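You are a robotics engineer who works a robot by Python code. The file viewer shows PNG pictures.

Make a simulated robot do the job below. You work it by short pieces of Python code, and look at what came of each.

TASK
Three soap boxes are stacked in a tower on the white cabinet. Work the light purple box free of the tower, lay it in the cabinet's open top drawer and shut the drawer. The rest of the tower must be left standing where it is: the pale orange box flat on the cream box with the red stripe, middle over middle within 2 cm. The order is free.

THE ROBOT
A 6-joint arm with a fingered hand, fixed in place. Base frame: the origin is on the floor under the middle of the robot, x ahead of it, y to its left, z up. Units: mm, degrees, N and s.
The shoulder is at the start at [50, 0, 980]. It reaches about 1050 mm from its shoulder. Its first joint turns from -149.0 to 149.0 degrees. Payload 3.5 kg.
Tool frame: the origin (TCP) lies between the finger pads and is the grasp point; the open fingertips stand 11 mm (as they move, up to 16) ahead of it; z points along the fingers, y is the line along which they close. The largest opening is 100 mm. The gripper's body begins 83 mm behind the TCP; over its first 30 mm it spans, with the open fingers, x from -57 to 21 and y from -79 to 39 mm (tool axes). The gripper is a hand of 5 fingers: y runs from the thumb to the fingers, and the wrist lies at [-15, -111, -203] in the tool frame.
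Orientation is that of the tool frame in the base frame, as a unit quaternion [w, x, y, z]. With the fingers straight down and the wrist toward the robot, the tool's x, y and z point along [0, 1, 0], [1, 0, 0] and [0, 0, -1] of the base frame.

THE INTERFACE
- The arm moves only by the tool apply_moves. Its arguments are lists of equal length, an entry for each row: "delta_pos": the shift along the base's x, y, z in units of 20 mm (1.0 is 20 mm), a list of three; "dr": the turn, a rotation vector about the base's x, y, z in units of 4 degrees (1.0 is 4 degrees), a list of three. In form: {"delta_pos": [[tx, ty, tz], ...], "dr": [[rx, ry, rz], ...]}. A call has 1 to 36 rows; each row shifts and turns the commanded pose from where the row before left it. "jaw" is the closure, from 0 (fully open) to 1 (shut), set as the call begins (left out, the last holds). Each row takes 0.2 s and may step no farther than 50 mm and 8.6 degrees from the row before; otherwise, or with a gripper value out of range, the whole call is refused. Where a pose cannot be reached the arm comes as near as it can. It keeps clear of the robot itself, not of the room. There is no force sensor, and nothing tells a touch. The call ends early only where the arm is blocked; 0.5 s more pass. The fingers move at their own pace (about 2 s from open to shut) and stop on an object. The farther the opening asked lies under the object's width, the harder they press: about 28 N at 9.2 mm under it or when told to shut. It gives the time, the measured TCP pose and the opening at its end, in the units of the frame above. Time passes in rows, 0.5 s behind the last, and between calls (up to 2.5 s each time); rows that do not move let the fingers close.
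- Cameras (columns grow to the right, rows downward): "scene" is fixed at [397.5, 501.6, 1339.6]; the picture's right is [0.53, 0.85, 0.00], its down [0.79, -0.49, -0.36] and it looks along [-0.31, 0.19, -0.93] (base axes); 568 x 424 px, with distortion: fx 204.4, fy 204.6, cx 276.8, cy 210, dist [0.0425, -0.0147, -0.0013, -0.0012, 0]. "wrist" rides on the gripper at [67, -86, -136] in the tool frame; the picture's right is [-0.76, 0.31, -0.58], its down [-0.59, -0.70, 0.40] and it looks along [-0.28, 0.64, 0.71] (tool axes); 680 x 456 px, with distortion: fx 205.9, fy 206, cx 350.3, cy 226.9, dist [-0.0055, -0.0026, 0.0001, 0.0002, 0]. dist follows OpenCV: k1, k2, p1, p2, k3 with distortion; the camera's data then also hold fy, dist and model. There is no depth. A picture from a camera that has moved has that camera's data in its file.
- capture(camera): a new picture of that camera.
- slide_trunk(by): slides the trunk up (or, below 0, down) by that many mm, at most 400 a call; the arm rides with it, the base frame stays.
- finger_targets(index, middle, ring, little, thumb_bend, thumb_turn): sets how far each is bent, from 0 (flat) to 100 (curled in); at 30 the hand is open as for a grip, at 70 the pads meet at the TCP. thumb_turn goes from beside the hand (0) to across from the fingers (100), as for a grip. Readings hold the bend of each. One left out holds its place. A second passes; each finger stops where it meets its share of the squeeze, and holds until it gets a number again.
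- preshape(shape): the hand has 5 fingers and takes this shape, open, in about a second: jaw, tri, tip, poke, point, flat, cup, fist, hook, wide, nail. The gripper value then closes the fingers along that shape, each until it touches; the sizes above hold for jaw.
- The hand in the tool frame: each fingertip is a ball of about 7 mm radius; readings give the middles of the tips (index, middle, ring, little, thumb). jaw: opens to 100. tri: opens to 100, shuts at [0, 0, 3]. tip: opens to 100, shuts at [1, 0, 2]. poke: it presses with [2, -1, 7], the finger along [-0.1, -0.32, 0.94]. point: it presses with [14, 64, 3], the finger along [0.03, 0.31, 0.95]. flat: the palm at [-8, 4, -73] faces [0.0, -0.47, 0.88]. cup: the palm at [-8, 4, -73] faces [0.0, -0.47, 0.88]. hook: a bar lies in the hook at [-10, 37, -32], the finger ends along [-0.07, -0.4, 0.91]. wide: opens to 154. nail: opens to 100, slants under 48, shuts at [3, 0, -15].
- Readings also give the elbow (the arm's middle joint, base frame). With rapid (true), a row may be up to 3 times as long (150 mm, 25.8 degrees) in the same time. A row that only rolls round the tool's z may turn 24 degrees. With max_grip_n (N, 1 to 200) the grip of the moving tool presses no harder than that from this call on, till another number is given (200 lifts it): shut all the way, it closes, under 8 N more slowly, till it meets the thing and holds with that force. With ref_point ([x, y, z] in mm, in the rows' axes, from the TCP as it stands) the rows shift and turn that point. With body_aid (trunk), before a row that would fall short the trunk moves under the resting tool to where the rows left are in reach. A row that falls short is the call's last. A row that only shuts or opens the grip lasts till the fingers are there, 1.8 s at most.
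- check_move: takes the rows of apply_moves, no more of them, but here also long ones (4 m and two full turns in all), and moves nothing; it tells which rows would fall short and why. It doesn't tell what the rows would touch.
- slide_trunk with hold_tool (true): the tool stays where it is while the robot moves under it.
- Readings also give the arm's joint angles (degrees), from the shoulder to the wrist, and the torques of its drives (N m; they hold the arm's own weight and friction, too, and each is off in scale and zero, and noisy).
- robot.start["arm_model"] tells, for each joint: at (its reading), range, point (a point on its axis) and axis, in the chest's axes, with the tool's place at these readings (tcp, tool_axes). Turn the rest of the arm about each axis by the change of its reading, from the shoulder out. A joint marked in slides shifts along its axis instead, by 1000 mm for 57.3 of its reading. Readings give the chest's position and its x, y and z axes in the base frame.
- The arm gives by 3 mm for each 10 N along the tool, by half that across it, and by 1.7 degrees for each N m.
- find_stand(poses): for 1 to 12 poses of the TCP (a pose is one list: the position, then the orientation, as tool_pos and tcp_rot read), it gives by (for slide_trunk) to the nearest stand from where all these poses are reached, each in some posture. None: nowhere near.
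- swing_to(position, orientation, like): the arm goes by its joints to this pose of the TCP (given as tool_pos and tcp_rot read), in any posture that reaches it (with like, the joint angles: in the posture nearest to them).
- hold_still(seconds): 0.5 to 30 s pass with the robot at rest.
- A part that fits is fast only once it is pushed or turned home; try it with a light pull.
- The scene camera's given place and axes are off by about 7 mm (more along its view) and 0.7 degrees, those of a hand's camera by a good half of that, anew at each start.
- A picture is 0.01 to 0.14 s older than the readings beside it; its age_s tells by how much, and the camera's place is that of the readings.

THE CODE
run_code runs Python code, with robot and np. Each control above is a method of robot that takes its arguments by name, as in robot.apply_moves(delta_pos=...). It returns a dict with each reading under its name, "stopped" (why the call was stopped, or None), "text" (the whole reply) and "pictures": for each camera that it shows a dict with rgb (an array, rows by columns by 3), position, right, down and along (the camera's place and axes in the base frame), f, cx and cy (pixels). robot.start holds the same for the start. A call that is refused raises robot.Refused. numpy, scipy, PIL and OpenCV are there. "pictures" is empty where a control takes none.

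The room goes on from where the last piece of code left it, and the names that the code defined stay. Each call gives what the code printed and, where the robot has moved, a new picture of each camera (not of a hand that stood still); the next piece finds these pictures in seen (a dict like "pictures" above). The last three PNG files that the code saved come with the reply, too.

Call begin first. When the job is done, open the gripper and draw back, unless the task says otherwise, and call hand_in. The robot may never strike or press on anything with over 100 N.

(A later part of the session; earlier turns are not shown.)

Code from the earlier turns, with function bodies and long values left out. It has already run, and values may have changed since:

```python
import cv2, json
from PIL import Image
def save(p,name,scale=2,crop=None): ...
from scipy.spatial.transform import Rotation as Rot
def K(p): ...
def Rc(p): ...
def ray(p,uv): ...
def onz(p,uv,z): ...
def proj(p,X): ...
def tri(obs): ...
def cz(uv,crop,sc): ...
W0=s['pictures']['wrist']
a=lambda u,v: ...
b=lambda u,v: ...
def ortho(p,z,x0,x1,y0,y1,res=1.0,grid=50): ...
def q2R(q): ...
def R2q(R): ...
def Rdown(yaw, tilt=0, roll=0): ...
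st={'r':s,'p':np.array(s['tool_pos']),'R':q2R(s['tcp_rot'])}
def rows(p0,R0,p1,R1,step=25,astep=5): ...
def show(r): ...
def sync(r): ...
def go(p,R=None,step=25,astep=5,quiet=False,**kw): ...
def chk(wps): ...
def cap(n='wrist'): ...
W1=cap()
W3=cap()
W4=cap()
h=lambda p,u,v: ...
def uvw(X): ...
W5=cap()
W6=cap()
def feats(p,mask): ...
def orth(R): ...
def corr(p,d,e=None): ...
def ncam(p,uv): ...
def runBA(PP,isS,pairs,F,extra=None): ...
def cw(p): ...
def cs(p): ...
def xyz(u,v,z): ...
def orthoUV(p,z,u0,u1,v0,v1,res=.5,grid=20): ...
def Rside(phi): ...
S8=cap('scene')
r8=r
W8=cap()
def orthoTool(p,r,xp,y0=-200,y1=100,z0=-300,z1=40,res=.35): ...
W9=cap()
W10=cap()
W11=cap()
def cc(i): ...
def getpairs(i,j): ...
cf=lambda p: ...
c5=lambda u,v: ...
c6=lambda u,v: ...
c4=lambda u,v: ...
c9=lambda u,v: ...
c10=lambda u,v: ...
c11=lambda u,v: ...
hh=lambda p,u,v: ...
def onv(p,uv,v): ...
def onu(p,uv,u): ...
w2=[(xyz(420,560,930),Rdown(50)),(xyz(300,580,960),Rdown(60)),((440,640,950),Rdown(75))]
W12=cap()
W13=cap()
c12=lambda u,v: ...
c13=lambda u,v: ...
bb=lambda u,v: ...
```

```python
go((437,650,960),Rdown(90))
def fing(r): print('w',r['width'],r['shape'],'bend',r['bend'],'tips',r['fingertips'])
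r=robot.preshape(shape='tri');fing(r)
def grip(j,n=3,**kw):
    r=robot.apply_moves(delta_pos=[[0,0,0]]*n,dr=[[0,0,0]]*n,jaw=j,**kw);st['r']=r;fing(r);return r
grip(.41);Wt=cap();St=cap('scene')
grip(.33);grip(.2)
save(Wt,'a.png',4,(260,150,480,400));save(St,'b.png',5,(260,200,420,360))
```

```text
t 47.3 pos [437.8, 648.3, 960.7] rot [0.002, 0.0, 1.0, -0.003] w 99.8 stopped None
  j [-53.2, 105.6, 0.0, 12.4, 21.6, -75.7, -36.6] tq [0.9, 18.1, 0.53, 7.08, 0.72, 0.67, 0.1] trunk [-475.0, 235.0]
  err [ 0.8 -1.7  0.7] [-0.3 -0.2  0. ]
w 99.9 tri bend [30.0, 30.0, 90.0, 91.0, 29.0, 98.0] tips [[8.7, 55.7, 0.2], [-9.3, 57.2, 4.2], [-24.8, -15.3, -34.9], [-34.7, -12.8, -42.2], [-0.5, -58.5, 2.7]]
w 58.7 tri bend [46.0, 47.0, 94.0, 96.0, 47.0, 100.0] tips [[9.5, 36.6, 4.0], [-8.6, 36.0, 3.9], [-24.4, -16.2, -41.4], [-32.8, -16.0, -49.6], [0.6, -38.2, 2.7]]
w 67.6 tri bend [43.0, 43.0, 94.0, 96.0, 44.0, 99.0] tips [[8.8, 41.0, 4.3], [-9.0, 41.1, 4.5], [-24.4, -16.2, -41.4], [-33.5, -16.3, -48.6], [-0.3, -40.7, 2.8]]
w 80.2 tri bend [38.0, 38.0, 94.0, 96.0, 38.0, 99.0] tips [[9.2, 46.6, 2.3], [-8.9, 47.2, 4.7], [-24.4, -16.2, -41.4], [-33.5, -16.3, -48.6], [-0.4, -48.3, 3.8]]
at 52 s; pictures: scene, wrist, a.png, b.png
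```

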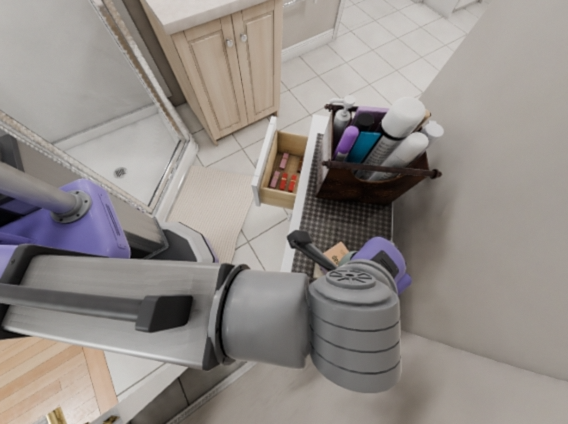

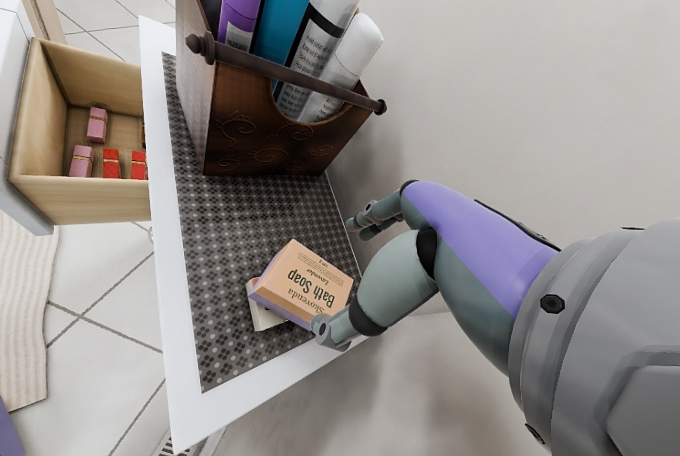

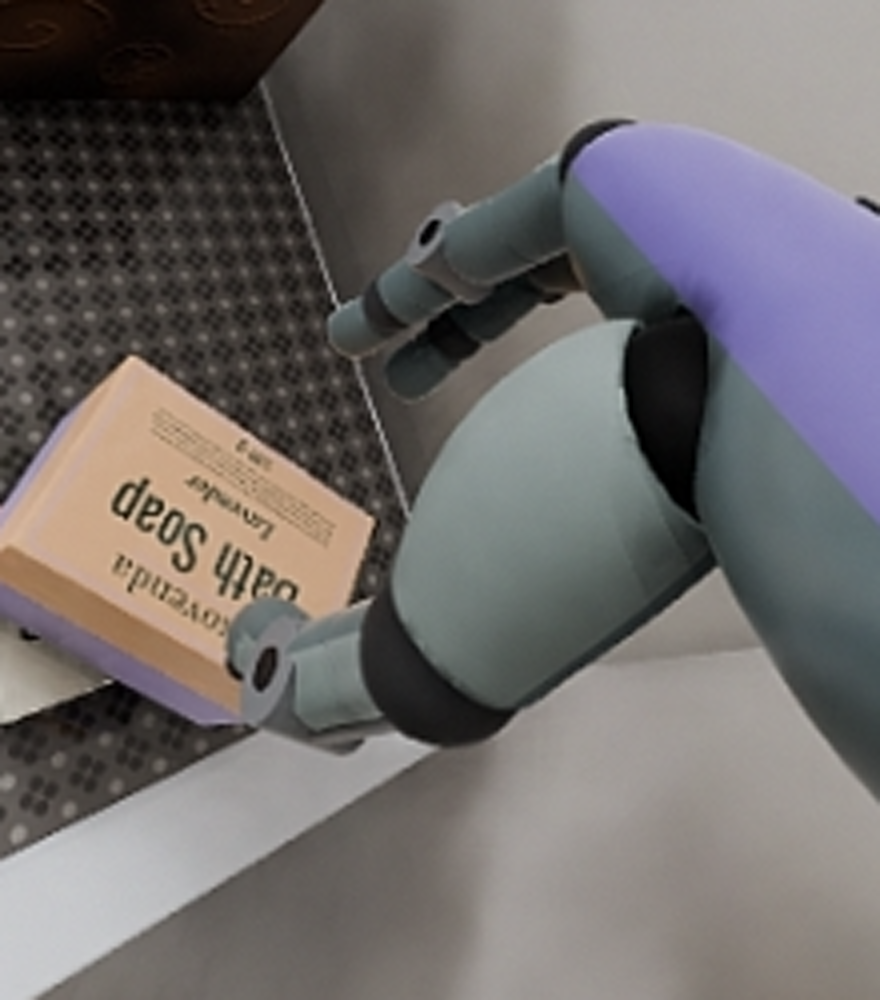

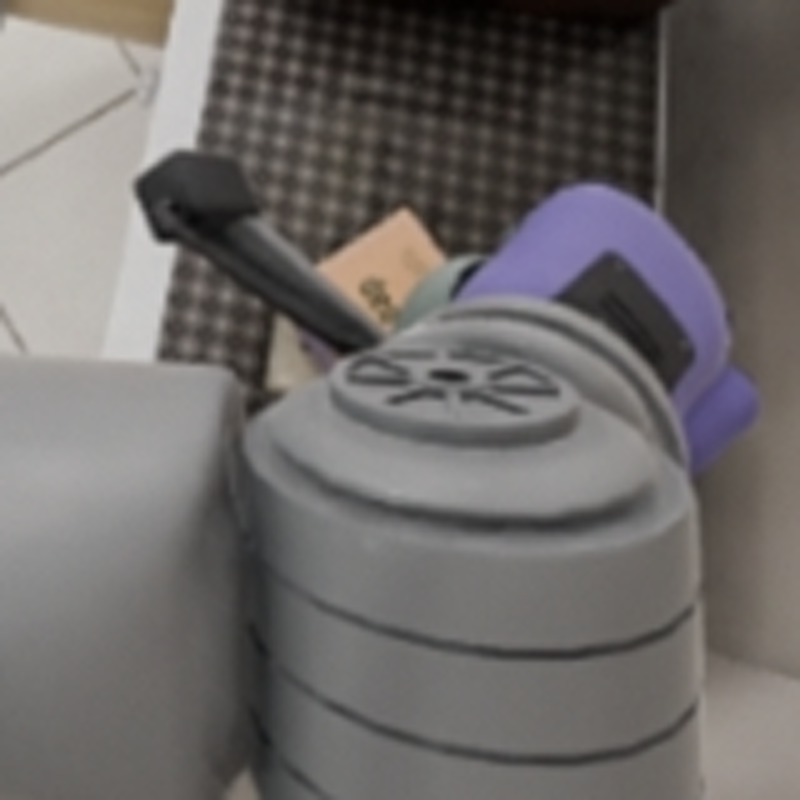

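```python
def fine(p,R=None,step=10,astep=3,**kw):
    # go, then trim once by the measured error
    R=st['R'] if R is None else R;p=np.array(p,float)
    r=go(p,R,step,astep,quiet=True,**kw)
    e=np.array(r['tool_pos'])-p
    if 1.0<np.linalg.norm(e)<4:
        r=robot.apply_moves(delta_pos=[list(map(float,-e/20)),[0,0,0]],dr=[[0,0,0]]*2);st['r']=r
    show(r);print('  err',np.array(r['tool_pos'])-p,'uv',uvw(np.array(r['tool_pos'])));return r
def boxpts(c,yaw,d=(90,59,31)):
    R=Rot.from_euler('z',yaw,degrees=True).as_matrix() if np.isscalar(yaw) else yaw
    return np.array([[sx*d[0]/2,sy*d[1]/2,sz*d[2]/2] for sx in(-1,1) for sy in(-1,1) for sz in(-1,1)])@R.T+c
def overlay(p,boxes,name,sc=4,crop=(240,170,460,400),tips=None,lines=()):
    im=np.ascontiguousarray(cv2.resize(p['rgb'][crop[1]:crop[3],crop[0]:crop[2]],None,fx=sc,fy=sc,interpolation=cv2.INTER_CUBIC))
    T=lambda X:np.round((proj(p,X)-crop[:2]+.5)*sc-.5).astype(int)
    for B in boxes:
        q=T(B)
        for i in range(8):
            for k in(1,2,4):
                if not i&k: cv2.line(im,tuple(map(int,q[i])),tuple(map(int,q[i|k])),(0,255,0),1)
    for A_,B_ in lines:
        q=T(np.linspace(A_,B_,12));cv2.polylines(im,[q.astype(np.int32)],False,(0,255,255),1)
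    if tips is not None:
        Rr=q2R(tips['tcp_rot'])
        for f in tips['fingertips']:
            X=np.array(tips['tool_pos'])+Rr@f;q=T(X)[0];cv2.circle(im,tuple(map(int,q)),int(7*206*sc/((X-p['position'])@p['along'])),(255,255,0),1)
    Image.fromarray(im).save(name)
fine((441,650,915));r=fine((441,650,886),step=6)
W=cap();overlay(cw(W),[boxpts([441,650.3,878.7],0)],'a.png',tips=r)
```

```text
t 54.4 pos [441.9, 649.8, 914.1] rot [0.001, 0.001, 1.0, -0.002] w 80.2 stopped None
  j [-52.9, 101.7, 0.0, 11.9, 22.2, -72.1, -38.2] tq [0.0, 18.22, 0.41, 5.22, 0.63, 0.63, 0.06] trunk [-475.0, 235.0]
  err [ 0.9 -0.2 -0.9] uv [147.  771.9 914.1]
t 56.2 pos [442.2, 650.3, 884.6] rot [0.001, 0.001, 1.0, -0.002] w 80.2 stopped None
  j [-52.9, 99.3, 0.0, 11.6, 22.5, -69.9, -39.2] tq [0.53, 18.19, 0.38, 4.12, 0.65, 0.63, 0.02] trunk [-475.0, 235.0]
  err [ 1.2  0.3 -1.4] uv [147.1 772.5 884.6]
at 56 s; pictures: scene, wrist, a.png
```

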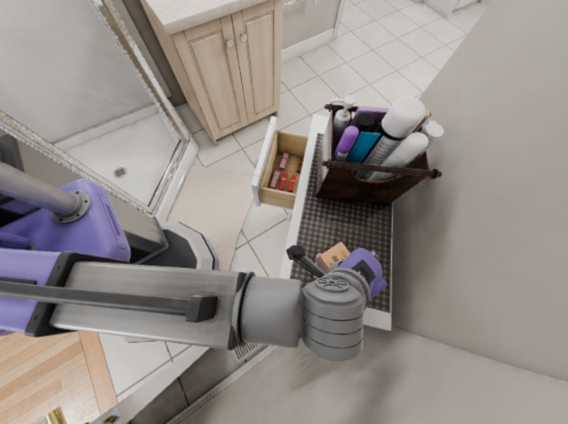

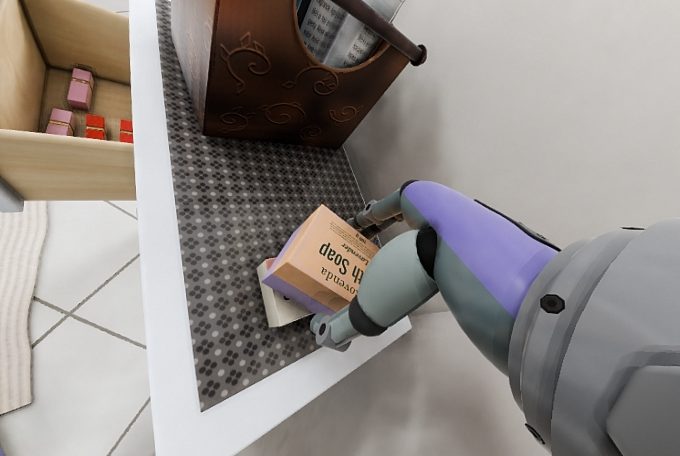

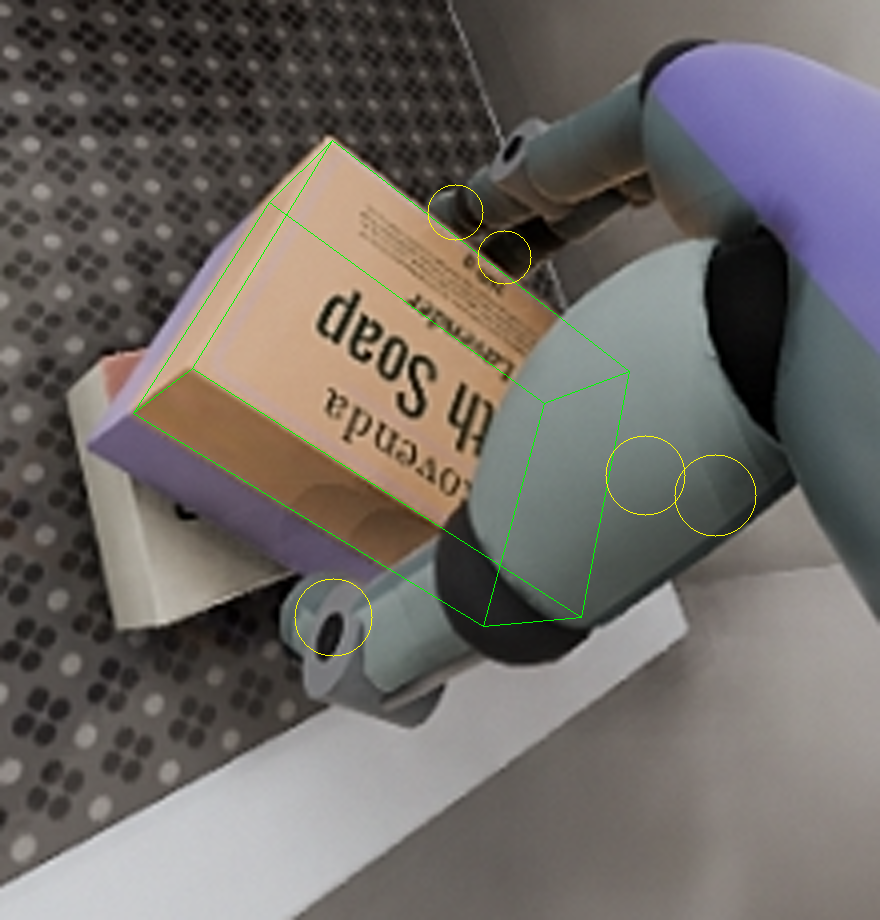

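```python
r=grip(1.0,n=5,max_grip_n=12);show(r);rG1=r;WG1=cap()
r=go(st['p']+[0,0,24],step=6);fing(r)
W=cap();rel1=q2R(rG1['tcp_rot']).T@(np.array([441,650.3,878.7])-rG1['tool_pos']);print(rel1)
overlay(cw(WG1),[boxpts([441,650.3,878.7],0)],'a.png',tips=rG1)
overlay(cw(W),[boxpts(r['tool_pos']+q2R(r['tcp_rot'])@rel1,0),boxpts([441,650.3,847.7],0)],'b.png')
```

```text
w 51.9 tri bend [50.0, 50.0, 100.0, 100.0, 48.0, 100.0] tips [[9.1, 32.5, 3.6], [-9.3, 33.6, 4.4], [-22.8, -19.5, -52.7], [-32.0, -17.4, -61.4], [-0.3, -37.0, 2.8]]
t 58.9 pos [442.1, 650.3, 884.8] rot [0.001, 0.0, 1.0, -0.003] w 51.9 stopped None
  j [-52.9, 99.3, 0.0, 11.6, 22.4, -70.0, -39.2] tq [0.24, 18.13, 0.54, 4.52, 0.63, 0.5, 0.05] trunk [-475.0, 235.0]
t 60.2 pos [442.5, 649.0, 910.5] rot [0.001, 0.0, 1.0, -0.003] w 51.6 stopped None
  j [-52.9, 101.3, 0.0, 11.9, 22.2, -71.7, -38.5] tq [0.27, 19.66, 0.37, 5.74, 0.72, 0.57, 0.09] trunk [-475.0, 235.0]
  err [ 1.5 -1.   0.5] [-0.3 -0.1  0. ]
w 51.6 tri bend [50.0, 50.0, 100.0, 100.0, 48.0, 99.0] tips [[9.1, 32.5, 3.6], [-9.3, 33.6, 4.4], [-22.0, -20.3, -53.3], [-30.9, -16.7, -63.4], [0.8, -38.0, 2.5]]
[1.1 0.  6.1]
at 60 s; pictures: scene, wrist, a.png, b.png
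```

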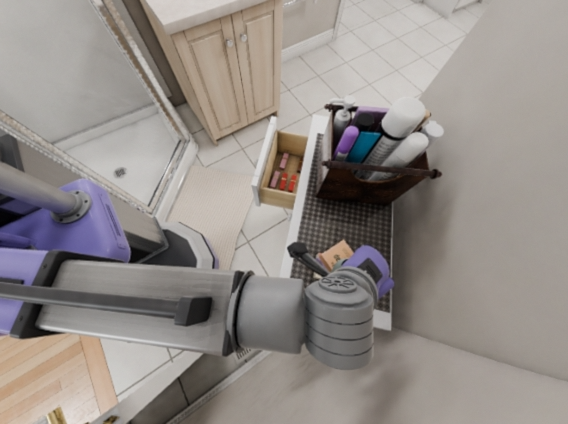

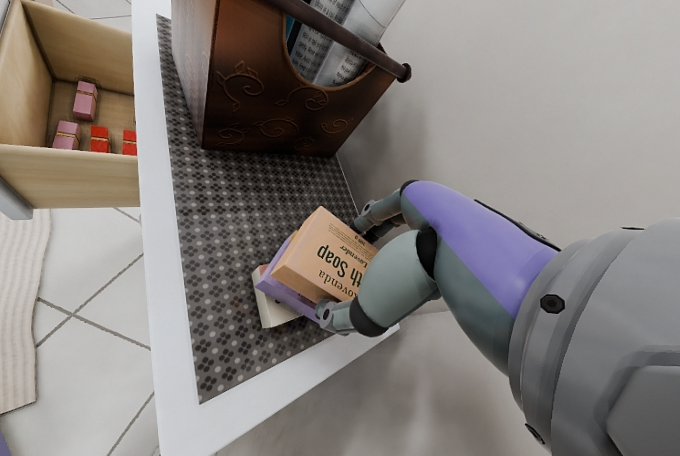

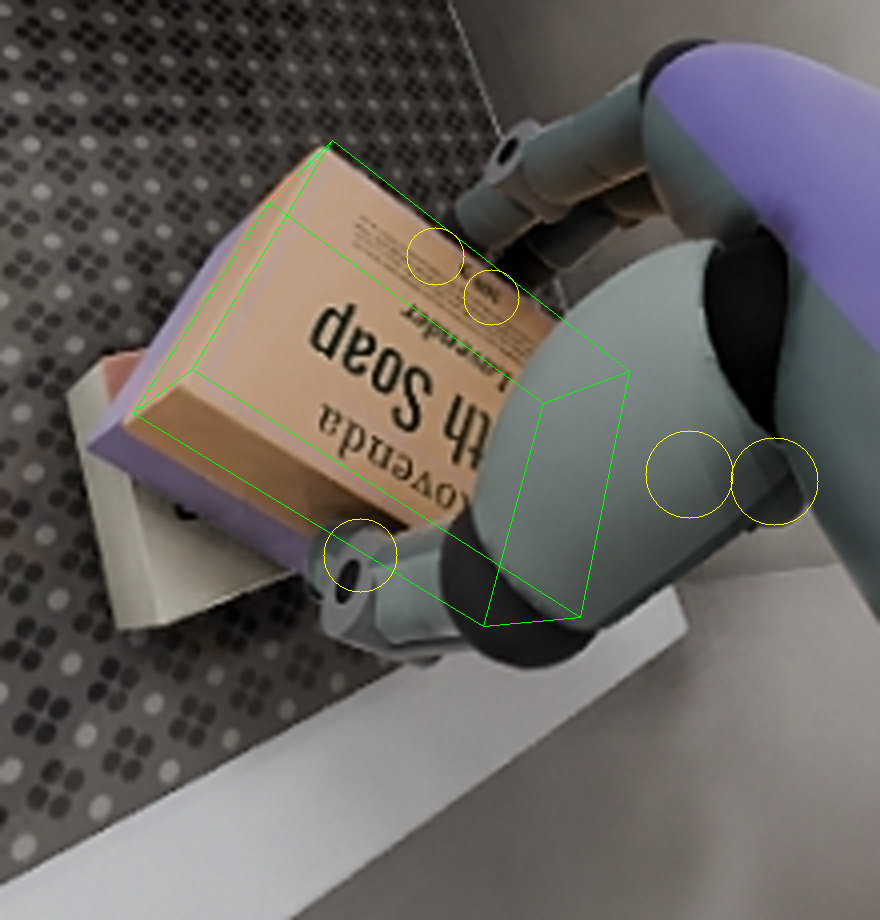

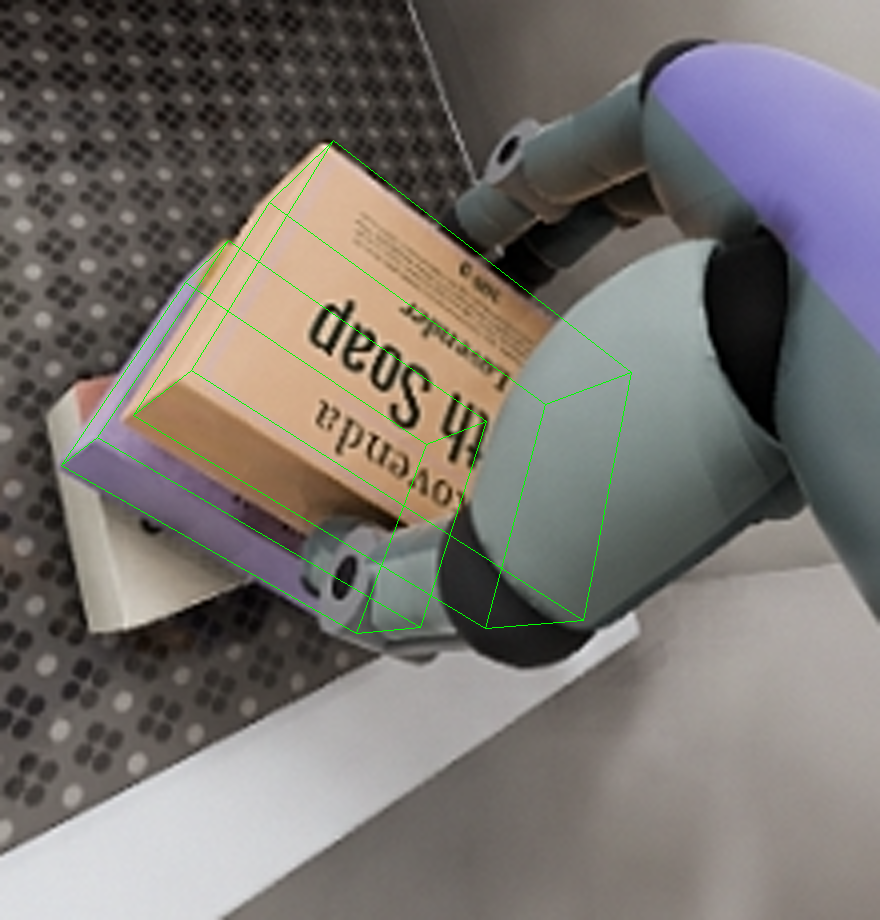

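```python
rel1=np.array([1.1,-3.2,6.0])
go((335,713,909),step=15)
r=fine((335,713,832),step=12);fing(r)
W=cap();Pb=r['tool_pos']+q2R(r['tcp_rot'])@rel1;print(Pb)
overlay(cw(W),[boxpts(Pb,0),boxpts([441,650.3,847.7],0)],'a.png',crop=(220,150,500,430))
```

```text
t 62.7 pos [335.6, 713.5, 907.7] rot [-0.003, 0.0, 1.0, -0.001] w 51.6 stopped None
  j [-63.3, 101.2, 0.0, 11.7, 17.1, -68.3, -28.1] tq [0.77, 19.04, 0.5, 5.61, 0.67, 0.78, 0.03] trunk [-475.0, 235.0]
  err [ 0.6  0.5 -1.3] [-0.1  0.3  0. ]
t 65.3 pos [334.6, 714.5, 833.3] rot [-0.003, 0.0, 1.0, -0.001] w 51.8 stopped None
  j [-63.5, 95.0, 0.0, 11.1, 17.8, -62.2, -30.0] tq [0.47, 19.01, 0.44, 2.22, 0.59, 0.69, 0.1] trunk [-475.0, 235.0]
  err [-0.4  1.5  1.3] uv [268.6 741.8 833.3]
w 51.8 tri bend [50.0, 50.0, 100.0, 100.0, 48.0, 99.0] tips [[7.7, 32.4, 3.8], [-9.3, 33.6, 4.4], [-23.4, -19.1, -55.5], [-31.4, -17.0, -63.0], [0.8, -38.0, 2.5]]
[333.5 711.3 827.3]
at 65 s; pictures: scene, wrist, a.png
```

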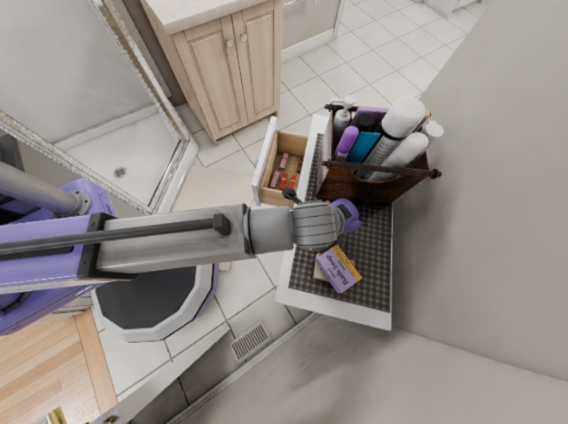

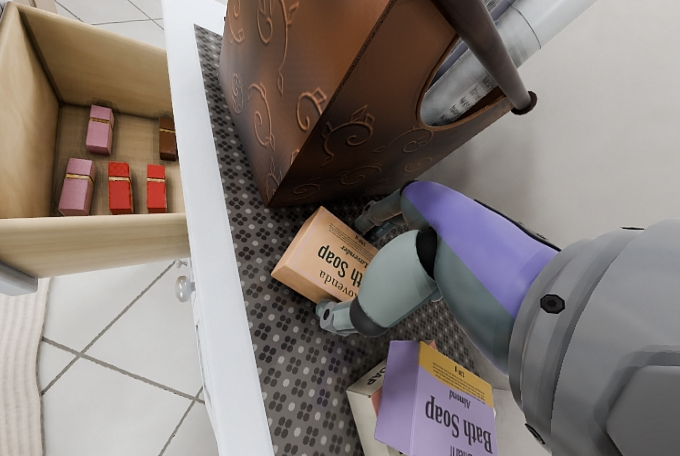

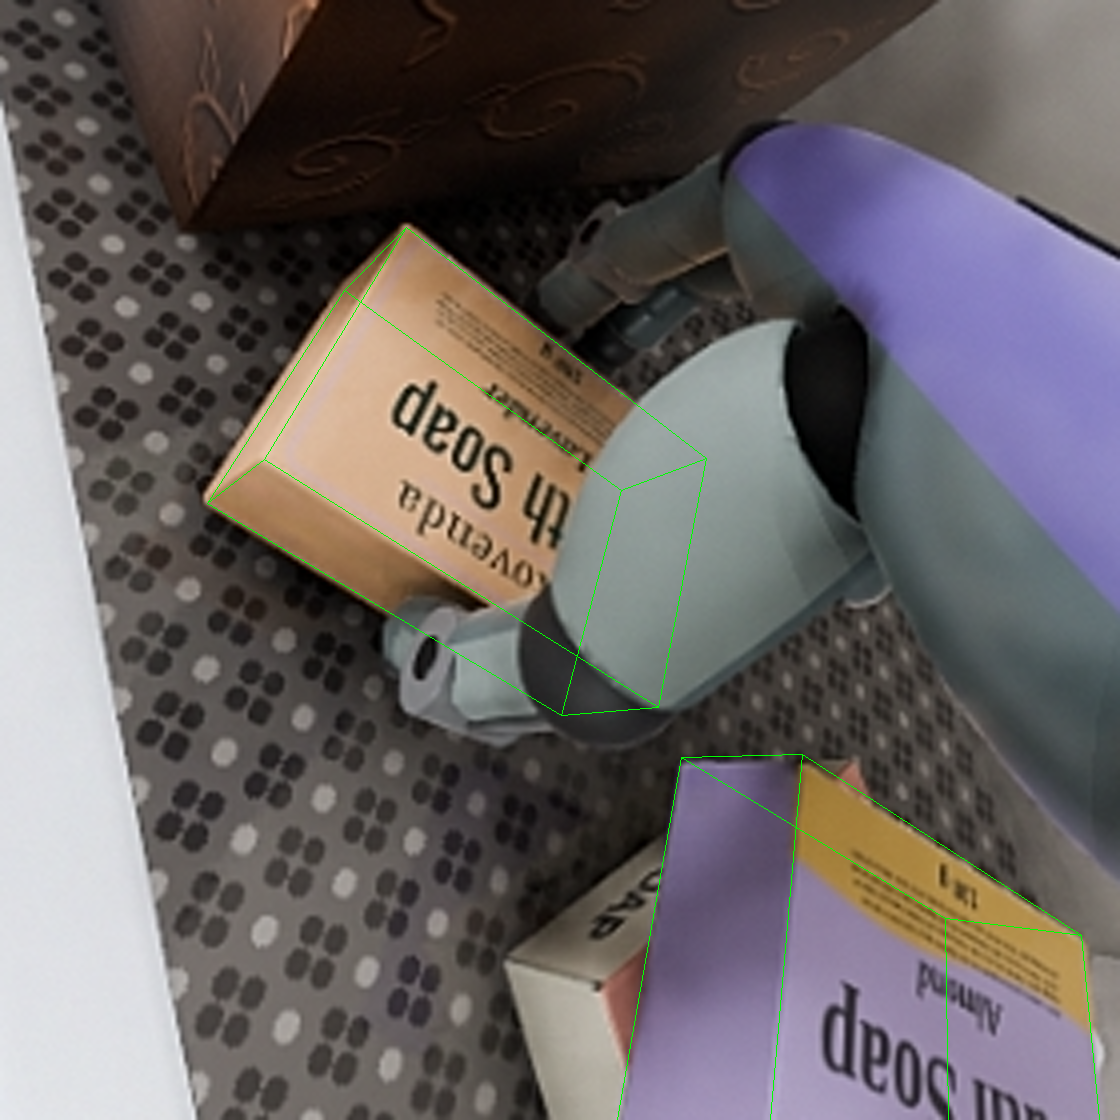

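```python
r=go(st['p']+[0,0,-11],step=3);fing(r);rP1=r
grip(.36);grip(.22)
Wp=cap()
r=go(st['p']+[0,0,85],step=12)
W=cap();Pb=np.array([333.5,711.3,816.7])
overlay(cw(Wp),[boxpts(Pb,0)],'a.png');overlay(cw(W),[boxpts(Pb,0),boxpts([441,650.3,847.7],0)],'b.png',crop=(220,170,500,450))
```

```text
t 66.6 pos [334.7, 714.2, 821.9] rot [-0.003, 0.0, 1.0, -0.001] w 51.8 stopped None
  j [-63.5, 94.0, 0.0, 11.0, 18.0, -61.3, -30.3] tq [-0.01, 18.99, 0.43, 1.84, 0.56, 0.78, 0.09] trunk [-475.0, 235.0]
  err [-0.3  1.2  0.9] [-0.1  0.3  0. ]
w 51.8 tri bend [50.0, 49.0, 100.0, 100.0, 48.0, 100.0] tips [[7.7, 32.4, 3.8], [-9.3, 33.6, 4.4], [-23.4, -19.1, -55.5], [-31.4, -17.0, -63.0], [0.4, -36.8, 3.2]]
w 63.3 tri bend [44.0, 44.0, 94.0, 96.0, 44.0, 99.0] tips [[8.6, 38.9, 4.0], [-8.3, 39.6, 3.5], [-24.2, -17.2, -41.3], [-33.8, -16.3, -50.1], [0.1, -39.4, 3.0]]
w 77.5 tri bend [39.0, 39.0, 93.0, 96.0, 39.0, 99.0] tips [[9.5, 45.2, 3.8], [-8.8, 45.7, 4.4], [-23.9, -16.7, -40.9], [-32.6, -16.3, -48.7], [0.2, -47.2, 3.0]]
t 71.6 pos [333.3, 713.2, 906.7] rot [-0.003, 0.0, 1.0, -0.001] w 77.5 stopped None
  j [-63.5, 101.1, 0.0, 11.7, 17.0, -68.1, -28.0] tq [0.42, 18.73, 0.53, 5.34, 0.51, 0.54, 0.09] trunk [-475.0, 235.0]
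  err [-1.7  0.2  0.7] [-0.1  0.3  0. ]
at 72 s; pictures: scene, wrist, a.png, b.png
```

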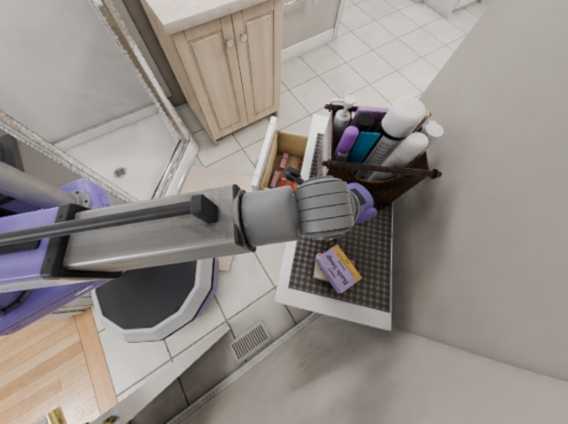

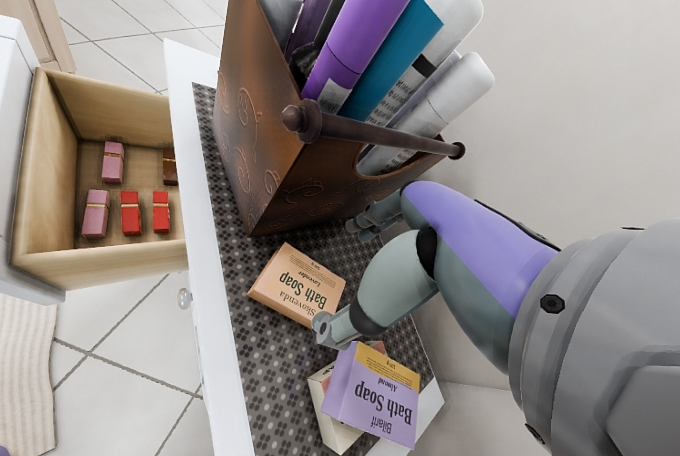

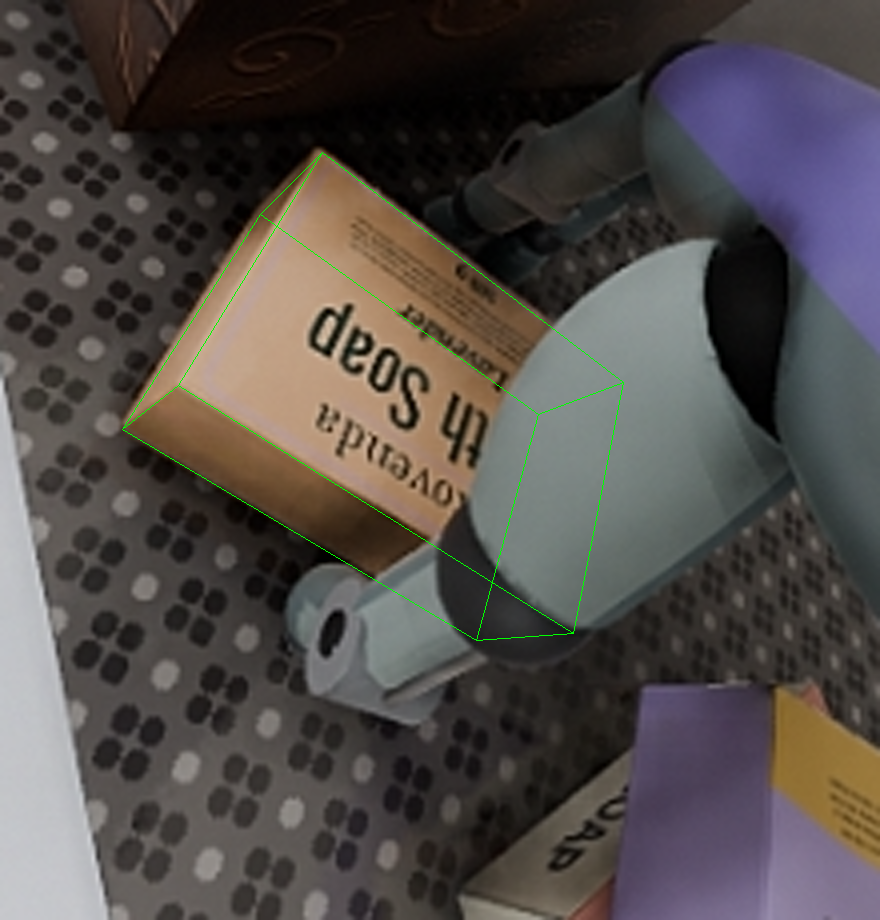

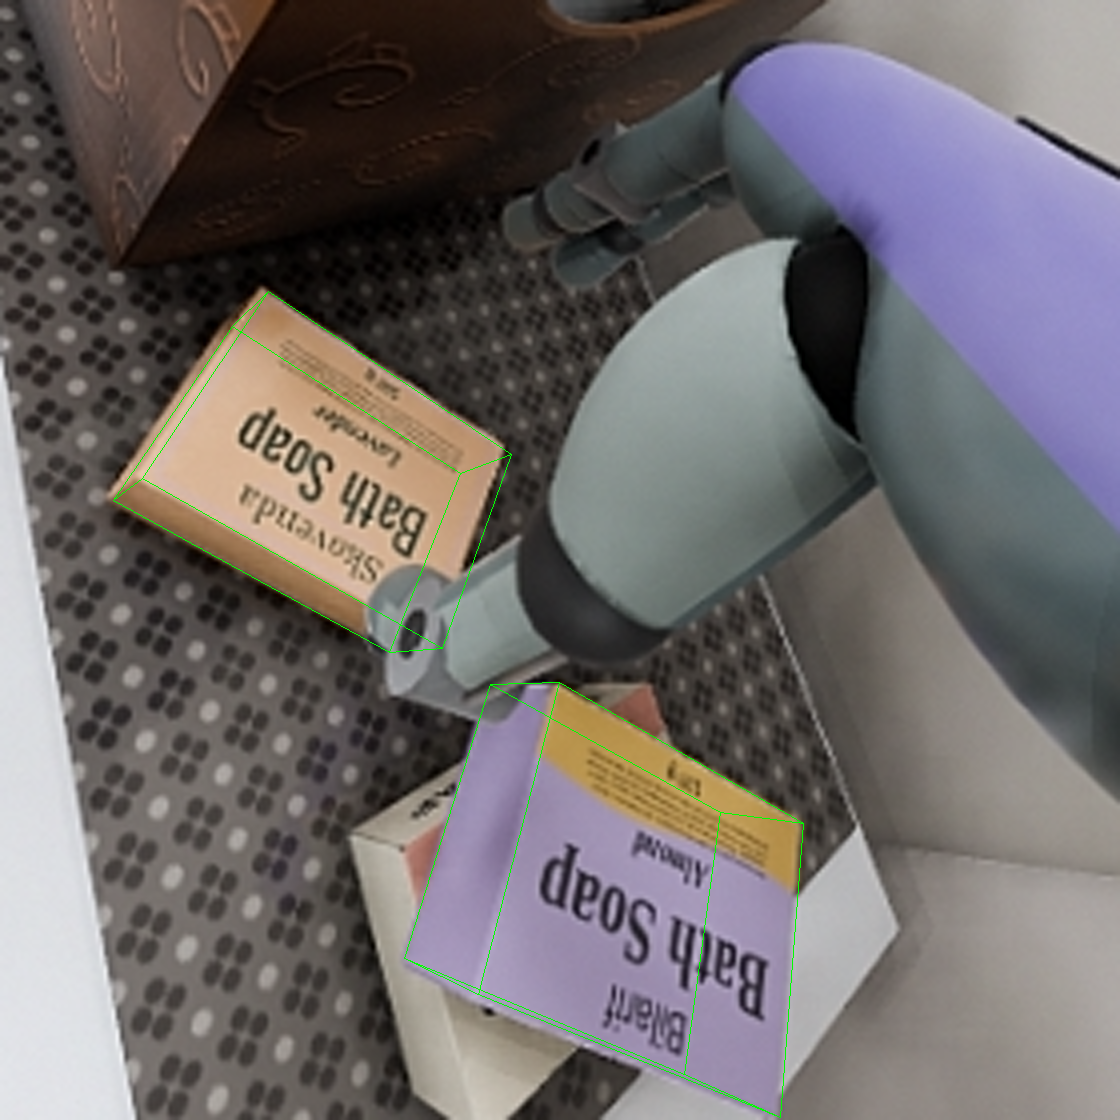

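```python
Image.fromarray(orthoTool(cs(S8),r8,0,y0=-160,y1=80,z0=-250,z1=30,res=.28)).save('a.png')
def caps(a,b,ra,rb=None,n=6):
    rb=ra if rb is None else rb
    return [list(np.array(a)*(1-t)+np.array(b)*t)+[ra*(1-t)+rb*t] for t in np.linspace(0,1,n)]
H={}
H['fing']=sum([caps((x_,33,8),(x_,38,-28),7,8.5)+caps((x_,38,-28),(x_,28,-72),8.5,9) for x_ in(9,-9)],[])
H['ringlit']=sum([caps((x_,25,-72),(x_,5,-35),9)+caps((x_,5,-35),(x_,-18,-55),8) for x_ in(-27,-45)],[])
H['thumb']=caps((0,-38,3),(0,-50,-13),9.5,9)+caps((0,-50,-13),(0,-47,-45),9,10)+caps((0,-42,-55),(0,-30,-88),15,14)
H['palm']=sum([caps((x_,18,-83),(x_*.6-6,-52,-117),14,15,9) for x_ in(10,-7,-25,-44)],[])
ax=np.array([0,.602,.7985]);e2=np.array([0,.7985,-.602]);wr=np.array([-15,-111,-203.])
H['flange']=[list(wr+ax*d+27*(np.cos(t)*e2+np.sin(t)*np.array([1,0,0])))+[6] for d in(78,92) for t in np.linspace(0,6.28,17)]+caps(wr+ax*35,wr+ax*62,29)
H['cam']=[[x_,y_,z_,6] for x_ in(62,86) for y_,z_ in[(-102,-149),(-90,-137),(-84,-143),(-96,-156)]]+caps((15,-75,-135),(65,-92,-145),7)
H['wrist']=[list(wr)+[43]]
H={k:np.array(v,float) for k,v in H.items()}
BOXT=np.array([0,-3.2,12.5])  # box middle in tool
bp=np.array([[a_,b_,c_,0] for a_ in np.linspace(-45,45,7) for b_ in np.linspace(-29.5,29.5,5) for c_ in np.linspace(-15.5,15.5,5)]);bp[:,:3]+=BOXT
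OB=dict(slab=([42,642,780],[657,925,799]),panel=([352,497,602],[636,513,773]),fwall=([365,513,605],[621,525,730]),bwall=([365,712,605],[621,722,730]),
 rwall=([365,513,605],[376,722,730]),lwall=([610,513,605],[621,722,730]),floor=([365,513,605],[621,722,615]),
 lipR=([433,540,615],[505,629,634]),lipB=([527,625,615],[600,647,634]),lipP=([526,554,615],[600,577,634]),caddy=([335,660,799],[515,925,1090]),divider=([300,660,600],[358,925,780]))
MU=np.array([[-1,1,0],[1,1,0],[0,0,2**.5]])/2**.5
def clear(p,R,box=True,shz=980,detail=False):
    out={}
    parts={k:(v[:,:3]@R.T+p,v[:,3]) for k,v in H.items()}
    if box: parts['box']=(bp[:,:3]@R.T+p,bp[:,3])
    w=p+R@wr;d=np.array([50,0,shz])-w;d/=np.linalg.norm(d)
    parts['fore']=(np.array([w+d*t for t in(40,60,80,100,150,180,220,260)]),np.array([33,35,35,36,58,58,58,60]))
    for k,(P_,r_) in parts.items():
        Q=P_@MU.T
        for o,(lo,hi) in OB.items():
            q=np.maximum(np.array(lo)-Q,Q-np.array(hi));dd=np.linalg.norm(np.maximum(q,0),axis=1)+np.minimum(q.max(1),0)-r_
            out[k+'-'+o]=dd.min()
    if detail: return [(k,round(float(v),1)) for k,v in sorted(out.items(),key=lambda t:t[1])[:7]]
    return min(out.values())
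for z in (860,840,820,800,780,760,740,720,700,685,675):
    row=[]
    for th in (0,5,10,15):
        cl=[(clear(xyz(465,v,z),Rdown(45,th)),v) for v in range(560,690,3)];c_,v_=max(cl);row.append((th,v_,round(float(c_))))
    print(z,row)
for th in(5,8,10,12):
    for v in (660,664,668): print(th,v,clear(xyz(465,v,653),Rdown(45,th),detail=True))
```

```text
cam in tool [ 259.6  -16.2 -125.5]
860 [(0, 560, 54), (5, 560, 56), (10, 560, 57), (15, 560, 56)]
840 [(0, 569, 44), (5, 569, 45), (10, 569, 44), (15, 569, 45)]
820 [(0, 572, 32), (5, 572, 33), (10, 572, 34), (15, 575, 33)]
800 [(0, 575, 24), (5, 578, 23), (10, 578, 23), (15, 581, 20)]
780 [(0, 581, 16), (5, 584, 15), (10, 587, 14), (15, 587, 14)]
760 [(0, 584, 12), (5, 587, 11), (10, 587, 12), (15, 590, 13)]
740 [(0, 584, 12), (5, 587, 12), (10, 590, 11), (15, 593, 10)]
720 [(0, 593, 9), (5, 596, 10), (10, 599, 11), (15, 602, 12)]
700 [(0, 596, 11), (5, 599, 13), (10, 602, 14), (15, 611, 10)]
685 [(0, 599, 14), (5, 605, 13), (10, 620, 7), (15, 629, 4)]
675 [(0, 608, 13), (5, 617, 10), (10, 629, 8), (15, 647, 5)]
5 660 [('box-lipR', 0.2), ('thumb-lipR', 3.2), ('box-floor', 7.3), ('fing-bwall', 8.1), ('palm-slab', 15.4), ('box-lipB', 17.0), ('thumb-floor', 22.2)]
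5 664 [('thumb-lipR', 3.2), ('fing-bwall', 4.1), ('box-lipR', 4.2), ('box-floor', 7.3), ('palm-slab', 13.8), ('box-lipB', 17.0), ('flange-slab', 18.6)]
5 668 [('fing-bwall', 0.1), ('thumb-lipR', 3.3), ('box-floor', 7.3), ('box-lipR', 8.2), ('palm-slab', 12.2), ('flange-slab', 14.6), ('box-bwall', 15.4)]
8 660 [('thumb-lipR', 1.2), ('box-lipR', 1.4), ('box-floor', 5.7), ('fing-bwall', 9.8), ('box-lipB', 17.0), ('palm-slab', 18.4), ('thumb-floor', 20.2)]
8 664 [('thumb-lipR', 1.2), ('box-lipR', 4.8), ('box-floor', 5.7), ('fing-bwall', 5.8), ('box-lipB', 17.0), ('palm-slab', 17.1), ('box-bwall', 18.1)]
8 668 [('thumb-lipR', 1.4), ('fing-bwall', 1.8), ('box-floor', 5.7), ('box-lipR', 8.6), ('box-bwall', 14.1), ('palm-slab', 16.1), ('box-lipB', 17.0)]
10 660 [('thumb-lipR', -0.1), ('box-lipR', 1.4), ('box-floor', 4.7), ('fing-bwall', 10.9), ('cam-panel', 16.6), ('box-lipB', 17.0), ('flange-panel', 17.0)]
10 664 [('thumb-lipR', -0.1), ('box-floor', 4.7), ('box-lipR', 5.1), ('fing-bwall', 6.9), ('box-lipB', 17.0), ('box-bwall', 17.2), ('wrist-panel', 18.0)]
10 668 [('thumb-lipR', 0.2), ('fing-bwall', 2.9), ('box-floor', 4.7), ('box-lipR', 9.0), ('box-bwall', 13.2), ('box-lipB', 17.0), ('palm-slab', 18.0)]
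12 660 [('thumb-lipR', -1.3), ('box-lipR', 1.6), ('box-floor', 3.8), ('flange-panel', 10.4), ('cam-panel', 10.9), ('fing-bwall', 11.1), ('wrist-panel', 12.5)]
12 664 [('thumb-lipR', -1.3), ('box-floor', 3.8), ('box-lipR', 5.6), ('fing-bwall', 7.1), ('wrist-panel', 12.5), ('flange-panel', 13.0), ('cam-panel', 14.8)]
12 668 [('thumb-lipR', -1.0), ('fing-bwall', 3.1), ('box-floor', 3.8), ('box-lipR', 9.6), ('box-bwall', 12.5), ('wrist-panel', 12.6), ('flange-panel', 15.7)]
at 72 s; pictures: a.png
```

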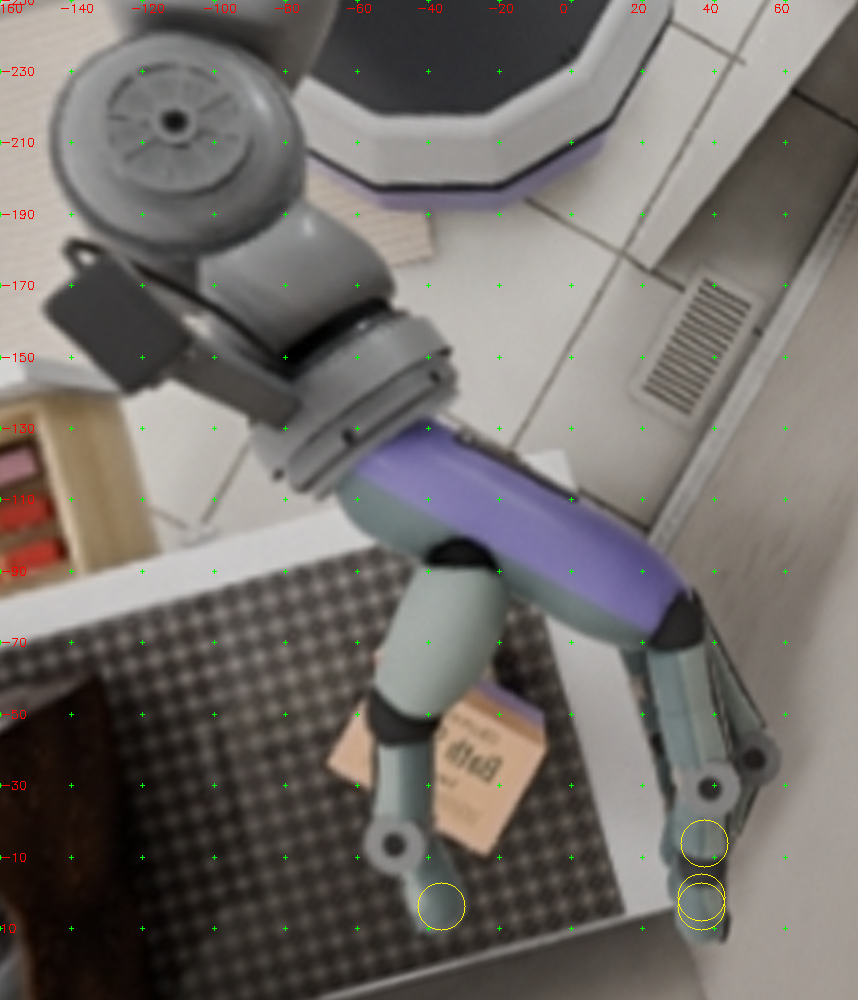

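```python
go((380,650,925),step=20);go((380,540,1020),Rdown(60),quiet=True)
go((470,600,1090),Rside(60),jaw=.46);r=robot.hold_still(seconds=.5);fing(r);Sa=cap('scene');ra=r
r=robot.preshape(shape='tip');grip(.46);r=robot.hold_still(seconds=.5);Sb=cap('scene');rb=r
Image.fromarray(np.hstack([orthoTool(cs(Sa),ra,0,y0=-80,y1=80,z0=-150,z1=30,res=.22),orthoTool(cs(Sb),rb,0,y0=-80,y1=80,z0=-150,z1=30,res=.22)])).save('a.png')
```

```text
t 72.8 pos [379.2, 651.7, 925.9] rot [-0.003, 0.0, 1.0, -0.001] w 77.6 stopped None
  j [-57.3, 103.3, 0.0, 10.1, 20.1, -72.1, -33.3] tq [0.25, 17.34, 0.63, 6.36, 0.52, 0.52, 0.07] trunk [-475.0, 235.0]
  err [-0.8  1.7  0.9] [-0.1  0.3  0. ]
t 79.9 pos [470.4, 602.2, 1091.7] rot [-0.356, 0.61, 0.354, 0.613] w 54.5 stopped None
  j [-65.0, 100.4, 0.0, 3.2, -78.9, -42.8, 165.1] tq [-0.16, 15.55, 0.54, 4.92, -0.67, 0.2, -0.06] trunk [-475.0, 235.0]
  err [0.4 2.2 1.7] [ 0.3 -0.1  0.3]
w 54.5 tri bend [48.0, 49.0, 94.0, 96.0, 49.0, 100.0] tips [[8.2, 34.2, 4.4], [-8.6, 33.6, 3.2], [-24.1, -17.3, -41.4], [-32.9, -15.5, -49.3], [0.3, -34.8, 3.5]]
w 53.2 tip bend [48.0, 91.0, 94.0, 96.0, 48.0, 100.0] tips [[0.2, 33.7, 3.1], [-8.7, -11.2, -32.2], [-24.1, -17.3, -41.4], [-32.6, -15.5, -48.6], [-0.2, -35.5, 1.8]]
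cam in tool [ 260.4  -11.9 -124.1]
cam in tool [ 260.4  -12.  -124.1]
at 84 s; pictures: scene, wrist, a.png
```

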